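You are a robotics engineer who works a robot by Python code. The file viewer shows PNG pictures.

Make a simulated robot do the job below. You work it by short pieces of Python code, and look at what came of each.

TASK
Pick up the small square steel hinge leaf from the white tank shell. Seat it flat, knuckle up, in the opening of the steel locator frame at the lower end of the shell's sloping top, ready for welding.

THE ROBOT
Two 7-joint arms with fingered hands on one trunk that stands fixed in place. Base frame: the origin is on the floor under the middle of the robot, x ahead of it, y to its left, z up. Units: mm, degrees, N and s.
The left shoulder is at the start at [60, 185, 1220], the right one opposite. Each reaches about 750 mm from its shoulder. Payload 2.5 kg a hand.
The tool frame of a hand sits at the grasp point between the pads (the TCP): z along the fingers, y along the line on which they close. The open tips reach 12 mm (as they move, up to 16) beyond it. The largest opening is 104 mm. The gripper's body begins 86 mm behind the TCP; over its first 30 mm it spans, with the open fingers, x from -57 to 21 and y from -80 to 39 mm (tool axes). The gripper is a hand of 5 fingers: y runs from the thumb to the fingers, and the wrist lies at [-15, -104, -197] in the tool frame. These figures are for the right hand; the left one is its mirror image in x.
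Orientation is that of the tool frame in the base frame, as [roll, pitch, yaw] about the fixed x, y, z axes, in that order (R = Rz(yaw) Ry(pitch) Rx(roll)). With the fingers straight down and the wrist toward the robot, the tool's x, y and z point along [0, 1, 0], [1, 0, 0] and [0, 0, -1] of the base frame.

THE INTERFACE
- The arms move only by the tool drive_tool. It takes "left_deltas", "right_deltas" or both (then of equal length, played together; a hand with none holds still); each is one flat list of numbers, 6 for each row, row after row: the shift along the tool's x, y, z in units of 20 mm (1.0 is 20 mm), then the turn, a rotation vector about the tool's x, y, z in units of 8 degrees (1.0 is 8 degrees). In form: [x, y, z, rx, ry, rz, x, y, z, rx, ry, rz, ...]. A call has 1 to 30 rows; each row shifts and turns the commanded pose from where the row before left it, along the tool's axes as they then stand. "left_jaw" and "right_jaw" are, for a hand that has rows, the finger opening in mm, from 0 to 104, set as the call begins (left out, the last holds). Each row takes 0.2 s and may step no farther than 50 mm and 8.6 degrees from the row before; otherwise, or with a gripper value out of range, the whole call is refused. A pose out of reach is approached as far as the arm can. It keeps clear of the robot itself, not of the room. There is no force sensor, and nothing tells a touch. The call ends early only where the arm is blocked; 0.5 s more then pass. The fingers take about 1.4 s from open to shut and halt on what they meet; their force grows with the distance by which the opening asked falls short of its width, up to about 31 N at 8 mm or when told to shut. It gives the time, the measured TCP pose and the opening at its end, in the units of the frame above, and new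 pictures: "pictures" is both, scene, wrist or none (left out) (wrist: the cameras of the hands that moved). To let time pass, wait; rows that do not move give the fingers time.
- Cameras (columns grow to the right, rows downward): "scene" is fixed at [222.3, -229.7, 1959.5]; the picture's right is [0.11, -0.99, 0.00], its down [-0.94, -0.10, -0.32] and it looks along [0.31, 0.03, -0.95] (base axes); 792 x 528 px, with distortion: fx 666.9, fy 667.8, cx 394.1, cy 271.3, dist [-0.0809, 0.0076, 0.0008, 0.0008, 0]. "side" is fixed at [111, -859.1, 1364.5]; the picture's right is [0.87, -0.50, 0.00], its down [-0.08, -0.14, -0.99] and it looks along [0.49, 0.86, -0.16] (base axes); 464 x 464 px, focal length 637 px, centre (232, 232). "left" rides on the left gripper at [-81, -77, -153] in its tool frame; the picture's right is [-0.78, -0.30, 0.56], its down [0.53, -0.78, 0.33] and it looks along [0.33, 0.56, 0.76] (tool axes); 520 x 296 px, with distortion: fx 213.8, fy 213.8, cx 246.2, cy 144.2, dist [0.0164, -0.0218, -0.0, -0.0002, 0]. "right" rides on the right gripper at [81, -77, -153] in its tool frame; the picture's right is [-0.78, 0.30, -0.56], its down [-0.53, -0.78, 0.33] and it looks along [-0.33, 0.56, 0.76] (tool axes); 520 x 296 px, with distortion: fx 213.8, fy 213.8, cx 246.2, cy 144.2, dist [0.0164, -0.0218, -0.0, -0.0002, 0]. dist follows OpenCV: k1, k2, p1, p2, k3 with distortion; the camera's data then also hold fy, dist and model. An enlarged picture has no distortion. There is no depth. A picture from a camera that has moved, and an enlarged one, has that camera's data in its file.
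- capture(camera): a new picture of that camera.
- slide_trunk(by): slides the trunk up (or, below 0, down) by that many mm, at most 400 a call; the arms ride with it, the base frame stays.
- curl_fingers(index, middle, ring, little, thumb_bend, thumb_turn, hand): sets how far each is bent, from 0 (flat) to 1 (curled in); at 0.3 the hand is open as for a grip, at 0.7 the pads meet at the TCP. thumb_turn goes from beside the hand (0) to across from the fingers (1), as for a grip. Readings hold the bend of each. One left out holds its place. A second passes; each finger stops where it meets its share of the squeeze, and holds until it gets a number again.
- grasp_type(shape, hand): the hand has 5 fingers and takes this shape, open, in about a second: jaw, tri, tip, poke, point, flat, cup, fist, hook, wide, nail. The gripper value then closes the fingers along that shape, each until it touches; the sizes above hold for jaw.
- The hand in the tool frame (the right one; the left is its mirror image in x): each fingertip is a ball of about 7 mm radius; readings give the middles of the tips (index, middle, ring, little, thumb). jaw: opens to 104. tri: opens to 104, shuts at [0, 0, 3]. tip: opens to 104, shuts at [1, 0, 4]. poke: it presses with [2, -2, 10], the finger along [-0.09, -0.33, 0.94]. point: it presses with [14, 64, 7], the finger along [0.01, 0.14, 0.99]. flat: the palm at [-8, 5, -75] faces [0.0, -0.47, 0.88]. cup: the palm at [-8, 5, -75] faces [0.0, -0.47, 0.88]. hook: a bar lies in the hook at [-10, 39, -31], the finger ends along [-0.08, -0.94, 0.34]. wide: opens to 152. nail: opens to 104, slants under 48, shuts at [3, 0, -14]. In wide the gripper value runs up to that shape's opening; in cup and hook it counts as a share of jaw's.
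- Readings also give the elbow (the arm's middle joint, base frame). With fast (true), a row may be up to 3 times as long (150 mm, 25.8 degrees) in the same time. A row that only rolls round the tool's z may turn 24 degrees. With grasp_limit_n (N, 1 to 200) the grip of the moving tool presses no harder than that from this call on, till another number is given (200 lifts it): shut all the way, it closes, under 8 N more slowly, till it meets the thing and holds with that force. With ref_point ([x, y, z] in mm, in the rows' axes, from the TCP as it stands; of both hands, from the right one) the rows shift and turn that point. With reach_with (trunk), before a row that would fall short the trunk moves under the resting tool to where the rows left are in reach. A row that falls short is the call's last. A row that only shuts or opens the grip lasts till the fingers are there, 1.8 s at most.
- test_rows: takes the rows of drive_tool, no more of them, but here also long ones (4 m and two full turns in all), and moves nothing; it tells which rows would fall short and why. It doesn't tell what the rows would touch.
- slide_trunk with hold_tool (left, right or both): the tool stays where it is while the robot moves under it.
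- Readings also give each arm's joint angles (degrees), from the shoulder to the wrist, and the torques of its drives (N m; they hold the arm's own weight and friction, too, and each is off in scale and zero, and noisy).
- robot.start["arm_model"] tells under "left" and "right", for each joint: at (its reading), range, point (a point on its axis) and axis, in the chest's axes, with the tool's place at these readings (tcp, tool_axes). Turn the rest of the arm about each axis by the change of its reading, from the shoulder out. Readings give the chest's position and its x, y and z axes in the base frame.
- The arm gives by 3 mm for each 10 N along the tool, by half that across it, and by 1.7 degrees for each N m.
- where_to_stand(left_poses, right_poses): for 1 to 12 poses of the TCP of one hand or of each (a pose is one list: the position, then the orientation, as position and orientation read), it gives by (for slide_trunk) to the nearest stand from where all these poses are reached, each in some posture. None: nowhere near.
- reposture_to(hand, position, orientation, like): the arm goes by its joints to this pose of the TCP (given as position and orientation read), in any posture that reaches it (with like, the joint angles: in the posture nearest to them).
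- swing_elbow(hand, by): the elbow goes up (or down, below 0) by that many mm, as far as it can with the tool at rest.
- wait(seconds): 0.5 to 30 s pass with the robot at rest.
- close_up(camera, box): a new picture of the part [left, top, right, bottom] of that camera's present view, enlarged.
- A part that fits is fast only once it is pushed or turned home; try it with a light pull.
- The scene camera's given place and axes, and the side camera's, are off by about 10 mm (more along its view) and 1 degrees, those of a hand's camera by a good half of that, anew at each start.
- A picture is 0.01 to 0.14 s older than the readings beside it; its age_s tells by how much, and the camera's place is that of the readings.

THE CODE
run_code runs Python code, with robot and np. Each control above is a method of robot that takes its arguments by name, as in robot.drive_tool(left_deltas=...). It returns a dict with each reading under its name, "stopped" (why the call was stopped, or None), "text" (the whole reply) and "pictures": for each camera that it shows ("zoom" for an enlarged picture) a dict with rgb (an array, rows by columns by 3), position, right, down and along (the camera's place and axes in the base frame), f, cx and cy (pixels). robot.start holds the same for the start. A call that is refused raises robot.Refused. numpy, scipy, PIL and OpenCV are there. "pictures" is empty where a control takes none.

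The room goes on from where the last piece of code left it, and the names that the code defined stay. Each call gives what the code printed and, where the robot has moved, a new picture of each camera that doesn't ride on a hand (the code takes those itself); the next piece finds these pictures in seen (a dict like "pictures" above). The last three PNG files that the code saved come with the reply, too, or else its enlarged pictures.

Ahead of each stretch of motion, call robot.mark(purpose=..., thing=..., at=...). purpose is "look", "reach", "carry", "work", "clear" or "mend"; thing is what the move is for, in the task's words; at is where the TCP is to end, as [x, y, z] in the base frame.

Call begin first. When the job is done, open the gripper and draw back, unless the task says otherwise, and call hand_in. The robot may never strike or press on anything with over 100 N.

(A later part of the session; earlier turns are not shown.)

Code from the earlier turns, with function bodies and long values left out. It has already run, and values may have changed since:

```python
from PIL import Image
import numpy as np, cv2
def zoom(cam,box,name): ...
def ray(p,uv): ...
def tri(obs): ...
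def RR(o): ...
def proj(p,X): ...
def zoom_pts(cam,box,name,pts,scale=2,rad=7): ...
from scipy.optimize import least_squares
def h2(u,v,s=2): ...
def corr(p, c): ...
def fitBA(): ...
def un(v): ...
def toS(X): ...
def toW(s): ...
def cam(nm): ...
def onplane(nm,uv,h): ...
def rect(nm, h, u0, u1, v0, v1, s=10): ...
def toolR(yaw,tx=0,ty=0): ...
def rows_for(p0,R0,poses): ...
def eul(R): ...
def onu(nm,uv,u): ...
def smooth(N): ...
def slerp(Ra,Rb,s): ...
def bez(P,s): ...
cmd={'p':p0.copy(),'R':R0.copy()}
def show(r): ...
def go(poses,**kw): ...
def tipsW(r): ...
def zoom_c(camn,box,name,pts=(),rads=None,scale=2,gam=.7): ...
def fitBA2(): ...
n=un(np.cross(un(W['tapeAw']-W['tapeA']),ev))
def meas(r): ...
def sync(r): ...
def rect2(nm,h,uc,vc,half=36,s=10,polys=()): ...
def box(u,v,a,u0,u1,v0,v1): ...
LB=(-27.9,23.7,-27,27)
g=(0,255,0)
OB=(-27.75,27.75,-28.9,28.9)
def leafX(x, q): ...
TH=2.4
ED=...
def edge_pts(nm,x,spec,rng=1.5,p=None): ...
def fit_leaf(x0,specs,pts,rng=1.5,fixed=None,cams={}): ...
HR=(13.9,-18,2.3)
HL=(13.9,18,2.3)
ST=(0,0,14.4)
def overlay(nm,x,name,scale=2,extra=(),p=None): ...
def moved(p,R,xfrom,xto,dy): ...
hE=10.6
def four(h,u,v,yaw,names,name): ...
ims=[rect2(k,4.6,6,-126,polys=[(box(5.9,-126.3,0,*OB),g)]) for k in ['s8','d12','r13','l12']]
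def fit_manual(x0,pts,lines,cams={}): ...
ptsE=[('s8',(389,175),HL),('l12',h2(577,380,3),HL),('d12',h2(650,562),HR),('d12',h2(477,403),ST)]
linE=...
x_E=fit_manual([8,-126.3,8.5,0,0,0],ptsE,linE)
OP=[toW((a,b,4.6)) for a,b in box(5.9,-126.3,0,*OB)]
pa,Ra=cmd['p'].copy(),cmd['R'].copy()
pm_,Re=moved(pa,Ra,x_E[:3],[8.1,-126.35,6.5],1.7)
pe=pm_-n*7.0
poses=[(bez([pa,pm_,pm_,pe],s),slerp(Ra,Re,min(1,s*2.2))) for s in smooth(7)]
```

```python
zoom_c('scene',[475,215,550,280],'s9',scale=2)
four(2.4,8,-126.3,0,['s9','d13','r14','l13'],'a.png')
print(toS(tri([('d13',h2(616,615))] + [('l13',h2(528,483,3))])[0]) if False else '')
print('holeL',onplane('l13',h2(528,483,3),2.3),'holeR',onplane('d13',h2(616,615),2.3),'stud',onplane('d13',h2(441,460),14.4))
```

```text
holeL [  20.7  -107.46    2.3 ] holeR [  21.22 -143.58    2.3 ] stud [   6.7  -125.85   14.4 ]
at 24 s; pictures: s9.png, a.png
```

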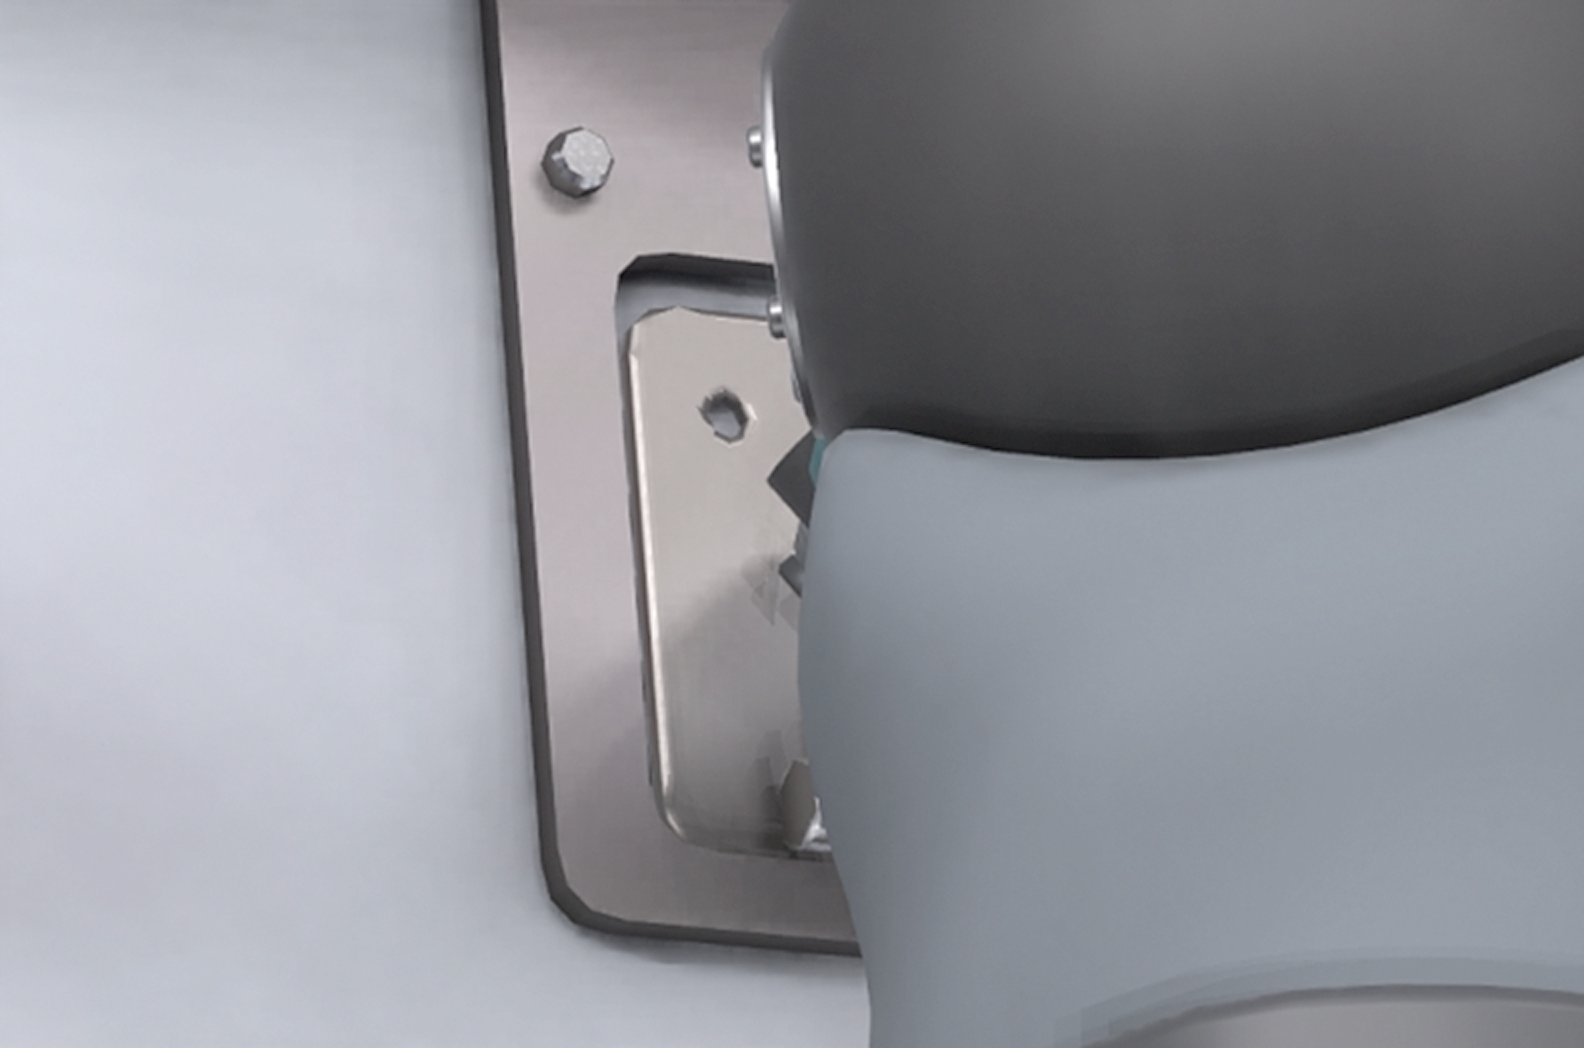

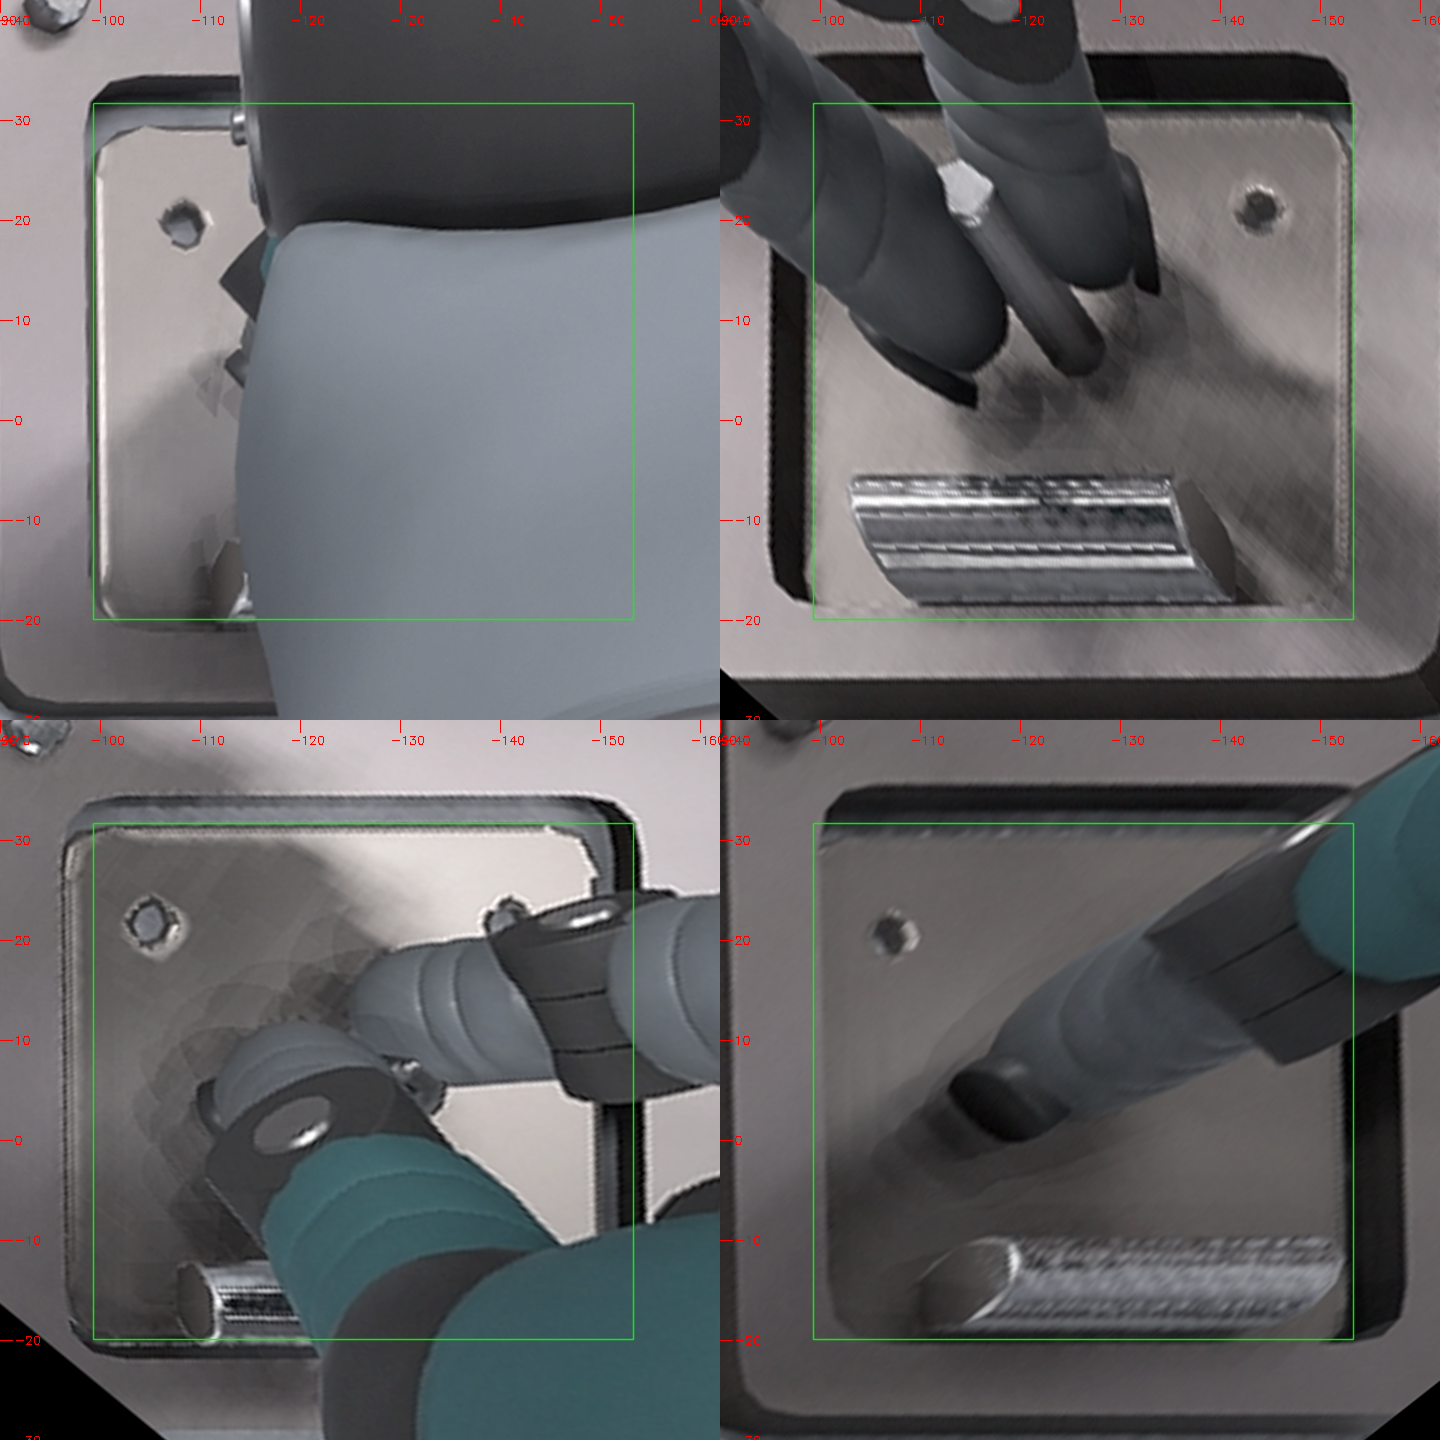

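```python
pa,Ra=cmd['p'].copy(),cmd['R'].copy()
pfin=toW([-110,-110,190])
robot.mark(purpose='clear',thing='hinge leaf',at=[float(x) for x in pfin])
rG=go([(pa,Ra)]+[(pa+n*35*s,Ra) for s in smooth(6)],right_jaw=14)
zoom_c('side',[322,342,422,436],'d14')
zoom_c('right',[165,135,285,235],'r15',scale=3)
zoom_c('left',[450,0,520,45],'l14',scale=3)
```

```text
stopped None t 27.0 TCP S [   9.6  -124.81   47.46] cmd S [   9.39 -124.73   49.97] rot err [ 0.26 -0.15  0.41] open 12.5
tips tool [[1.1, 14.8, 3.6], [-7.9, -3.2, -46.5], [-25.0, -8.0, -56.0], [-36.8, -8.4, -62.8], [0.3, -15.2, 3.3]]
tips S [[  17.7  -137.23   43.78]
 [   1.35 -125.95   93.99]
 [ -15.9  -130.04  103.56]
 [ -26.39 -135.41  110.39]
 [   2.51 -111.35   44.22]]
joints [-52.7, 135.4, 45.2, 56.3, 103.9, -75.4, 61.4] torq [9.73, 4.11, 3.7, -2.13, -0.43, 0.27, -0.03] bend [0.64, 0.93, 0.95, 0.96, 0.65, 1.0] elbow [229.3, -365.6, 1331.4] chest [4.7, -1.8, 1219.5]
at 27 s; pictures: scene, side, d14.png, r15.png, l14.png
```

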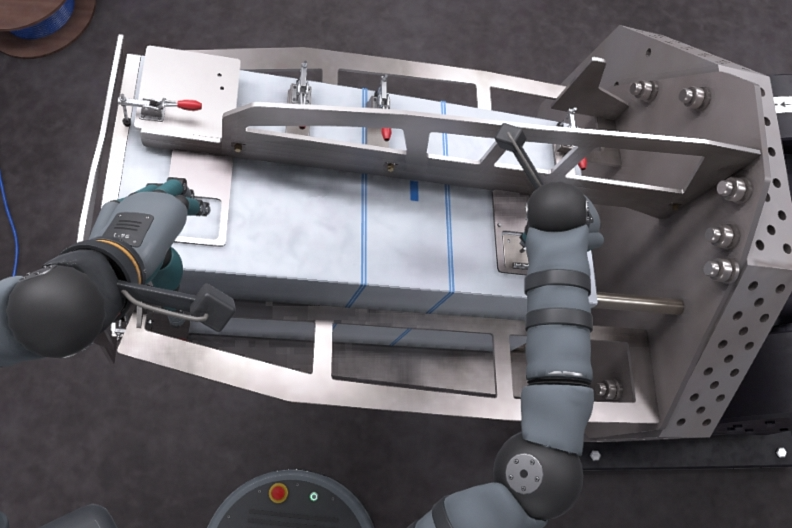

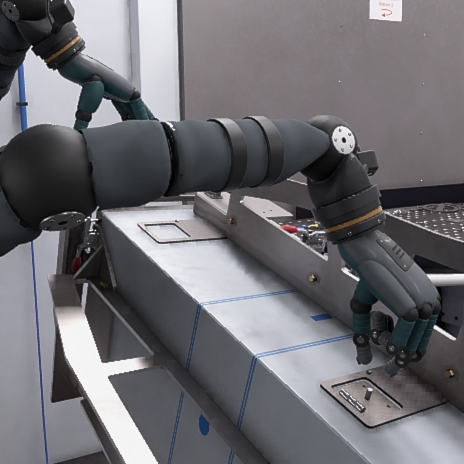

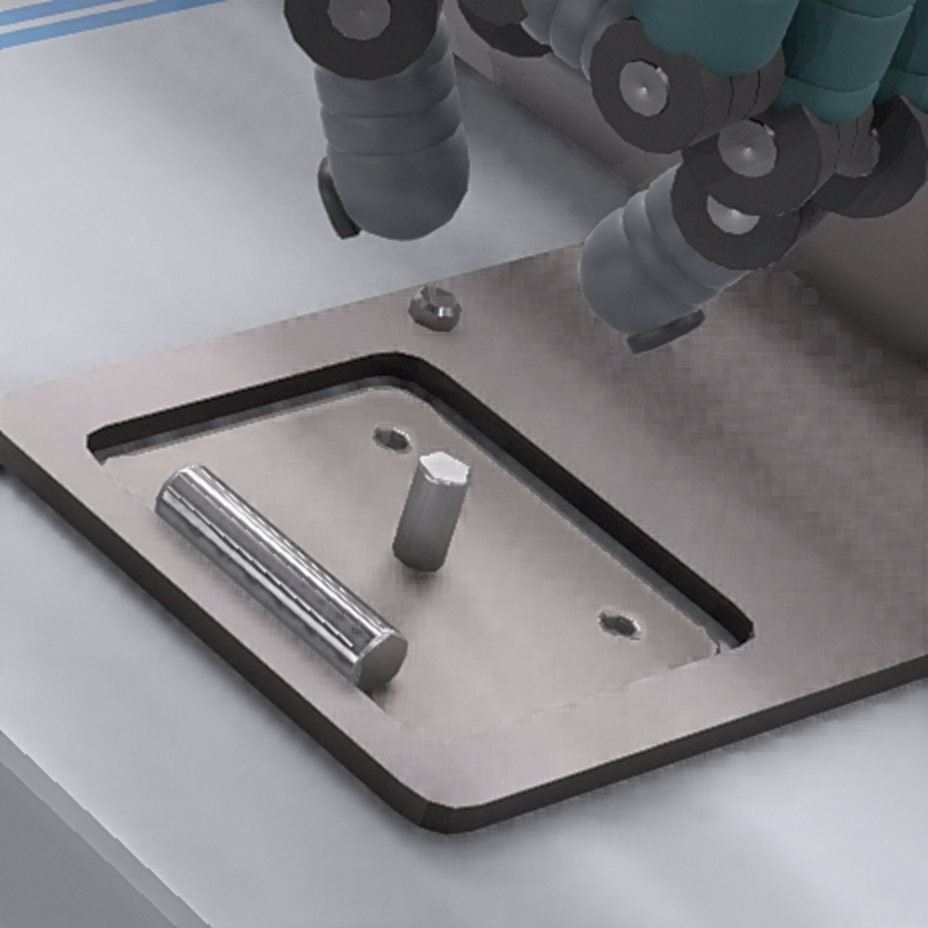

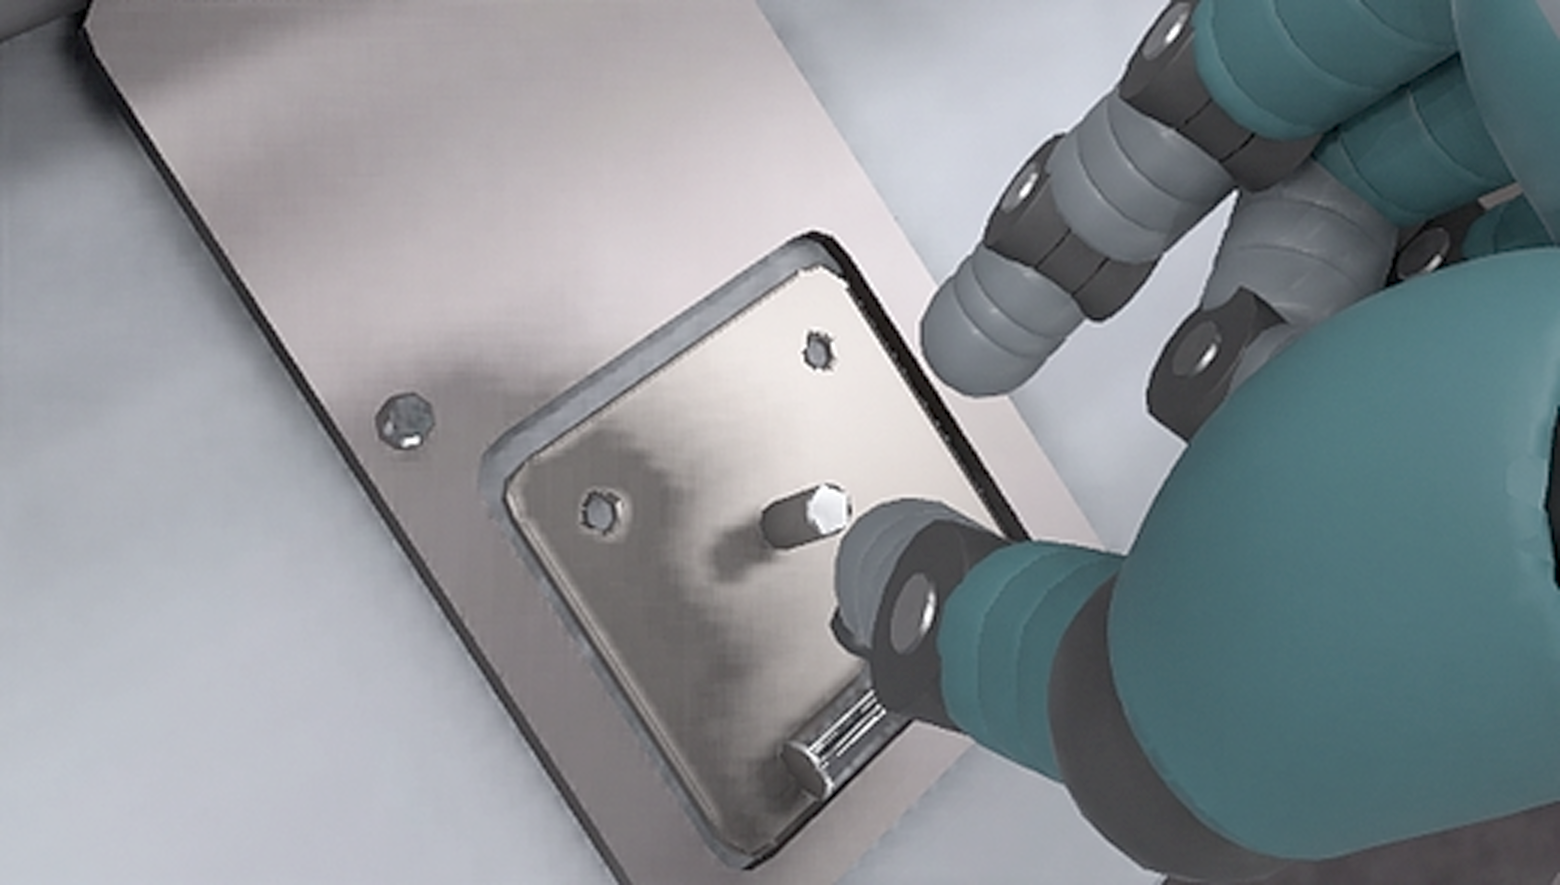

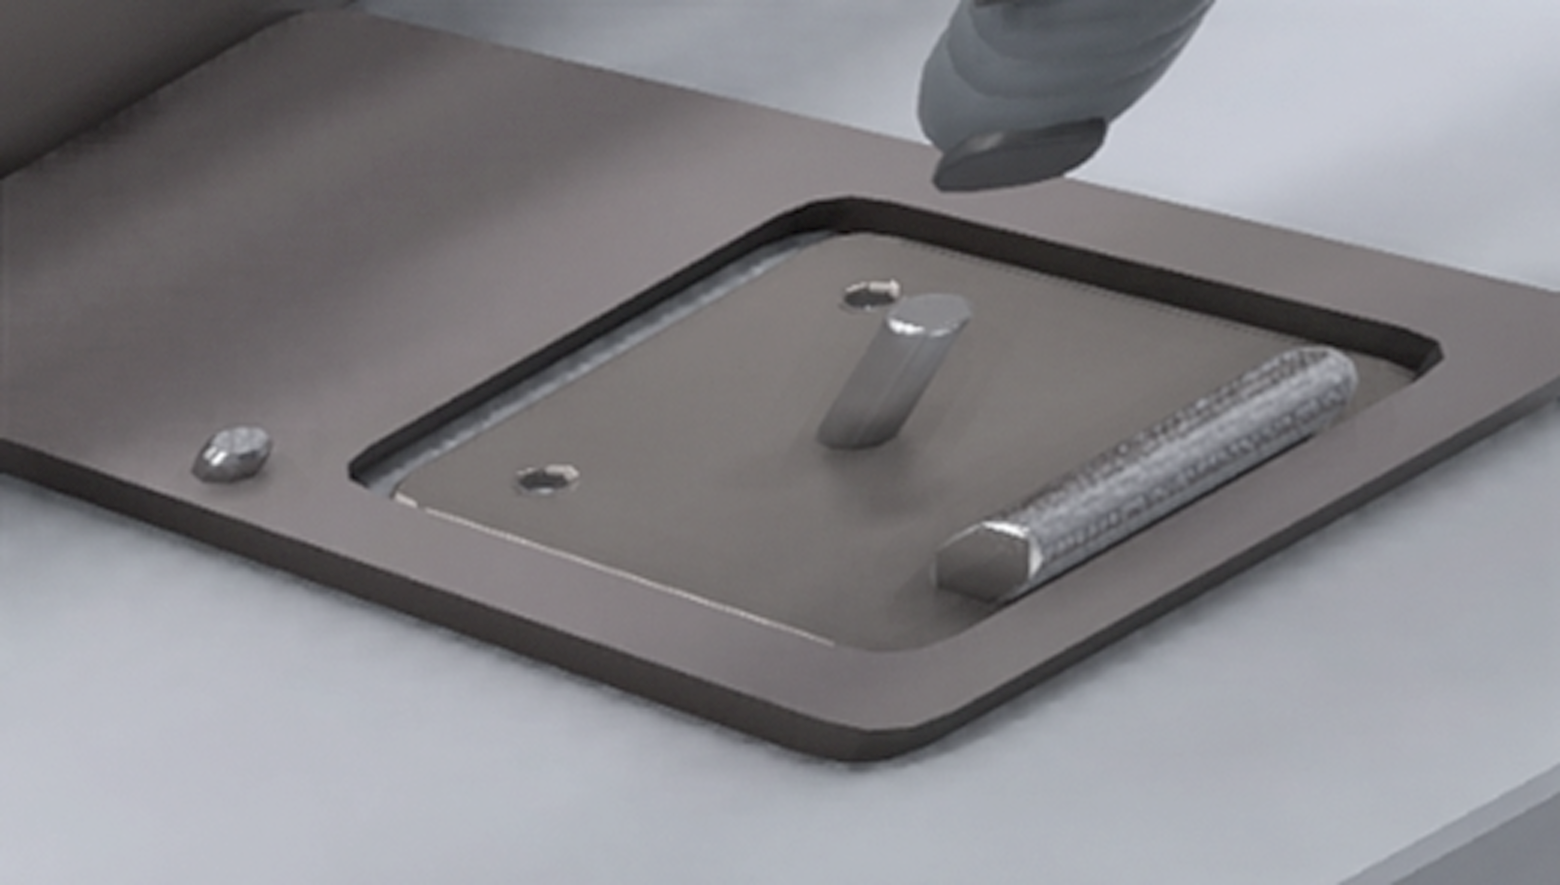

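```python
pa,Ra=cmd['p'].copy(),cmd['R'].copy()
Rf=toolR(-45)
poses=[(bez([pa,pa+n*80,pfin],s),slerp(Ra,Rf,s)) for s in smooth(9)]
t=robot.test_rows(right_deltas=rows_for(pa,Ra,poses));print(t['text'])
assert 'every row is in reach' in t['text']
rH=go(poses,right_jaw=104)
for nm,obs in {'holeL':[('d14',h2(392,439)),('l14',h2(547,479,3))],'holeR':[('d14',h2(619,623)),('l14',h2(872,295,3))],'stud':[('d14',h2(444,467)),('l14',h2(930,314,3))]}.items():
    A=np.zeros((3,3));b=np.zeros(3)
    for k,uv in obs:
        o,d=ray(cam(k),uv);M=np.eye(3)-np.outer(d,d);A+=M;b+=M@o
    print(nm,toS(np.linalg.solve(A,b)))
zoom_c('side',[322,342,422,436],'d15')
zoom_c('scene',[480,215,560,285],'s10',scale=1)
zoom_c('left',[450,0,520,45],'l15',scale=2)
```

```text
every row is in reach
right fingertips at the last pose, as now bent (base frame): [[446.0, -439.0, 1266.0], [431.0, -449.0, 1317.0], [417.0, -461.0, 1324.0], [409.0, -471.0, 1328.0], [424.0, -422.0, 1273.0]]
stopped None t 29.2 TCP S [-108.72 -110.97  188.33] cmd S [-110. -110.  190.] rot err [0.03 0.19 0.1 ] open 96.8
tips tool [[1.4, 57.4, 3.7], [-7.9, -3.2, -46.5], [-25.0, -8.0, -56.0], [-36.8, -8.4, -62.8], [0.3, -60.2, 1.2]]
tips S [[ -67.2  -150.63  184.6 ]
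 [-116.66 -114.41  234.81]
 [-132.18 -123.1   244.26]
 [-140.84 -131.17  251.02]
 [-151.    -68.12  187.17]]
joints [-25.5, 121.2, 50.8, 64.0, 100.1, -95.1, 39.5] torq [6.09, 7.17, 4.36, -1.36, -0.17, 0.48, -0.04] bend [0.31, 0.93, 0.95, 0.96, 0.34, 0.97] elbow [136.8, -406.2, 1350.7] chest [4.2, -2.1, 1220.2]
holeL [  20.07 -108.97    2.3 ]
holeR [  20.3  -144.82    2.28]
stud [   6.15 -126.81   14.17]
at 30 s; pictures: scene, side, d15.png, s10.png, l15.png
```

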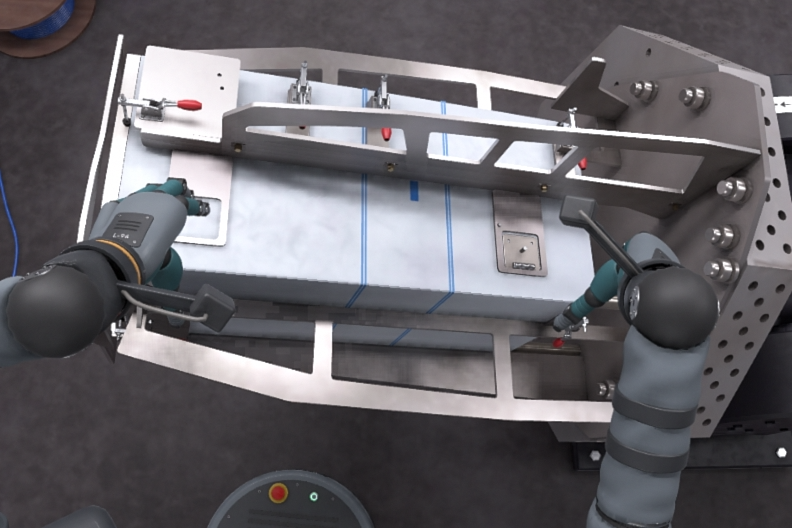

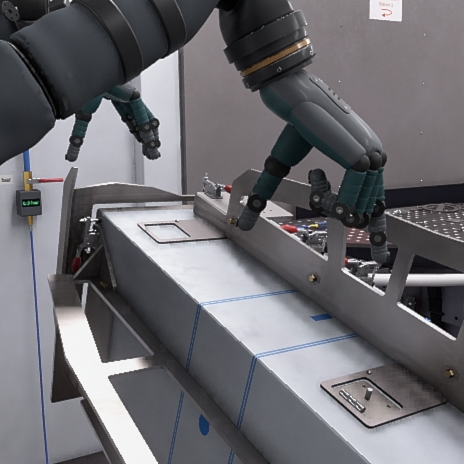

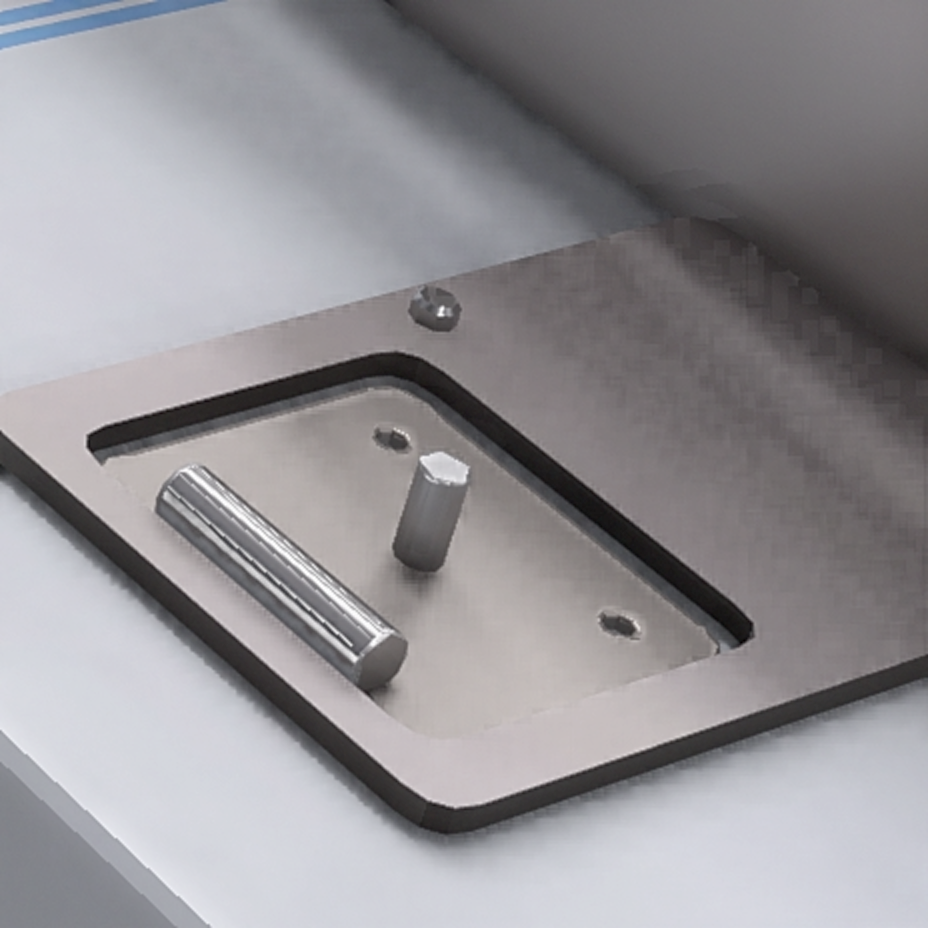

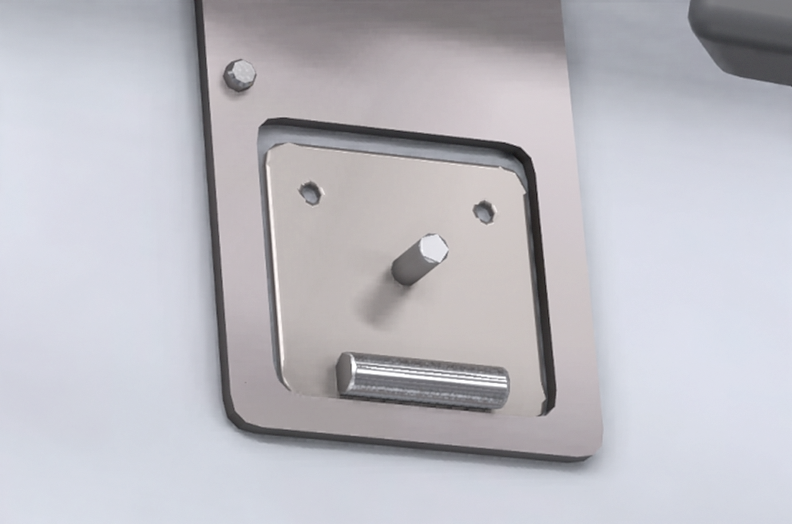

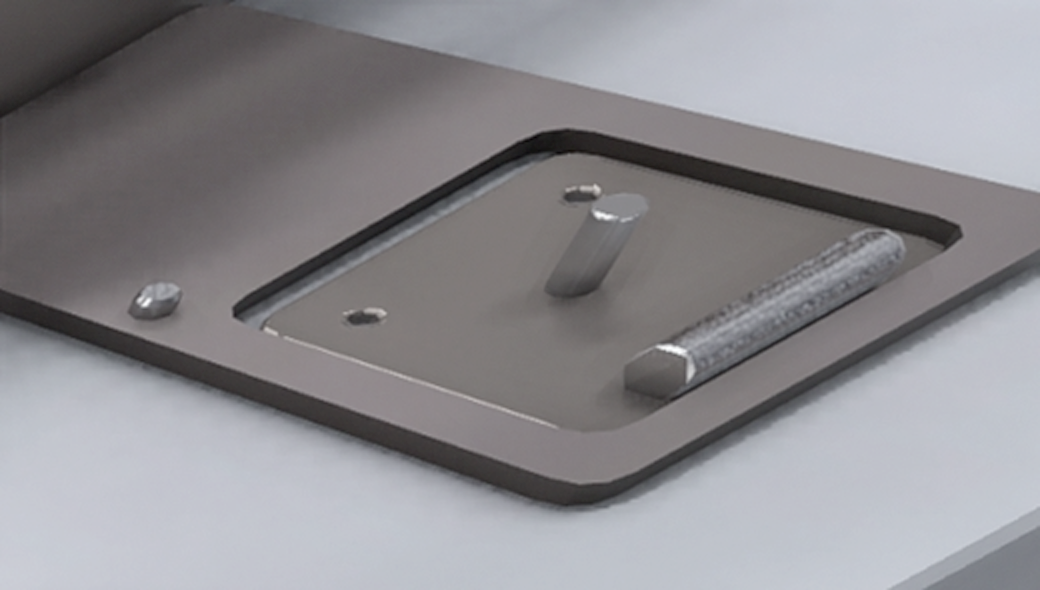

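Request:
hand_in()

```text
Handed in.
```

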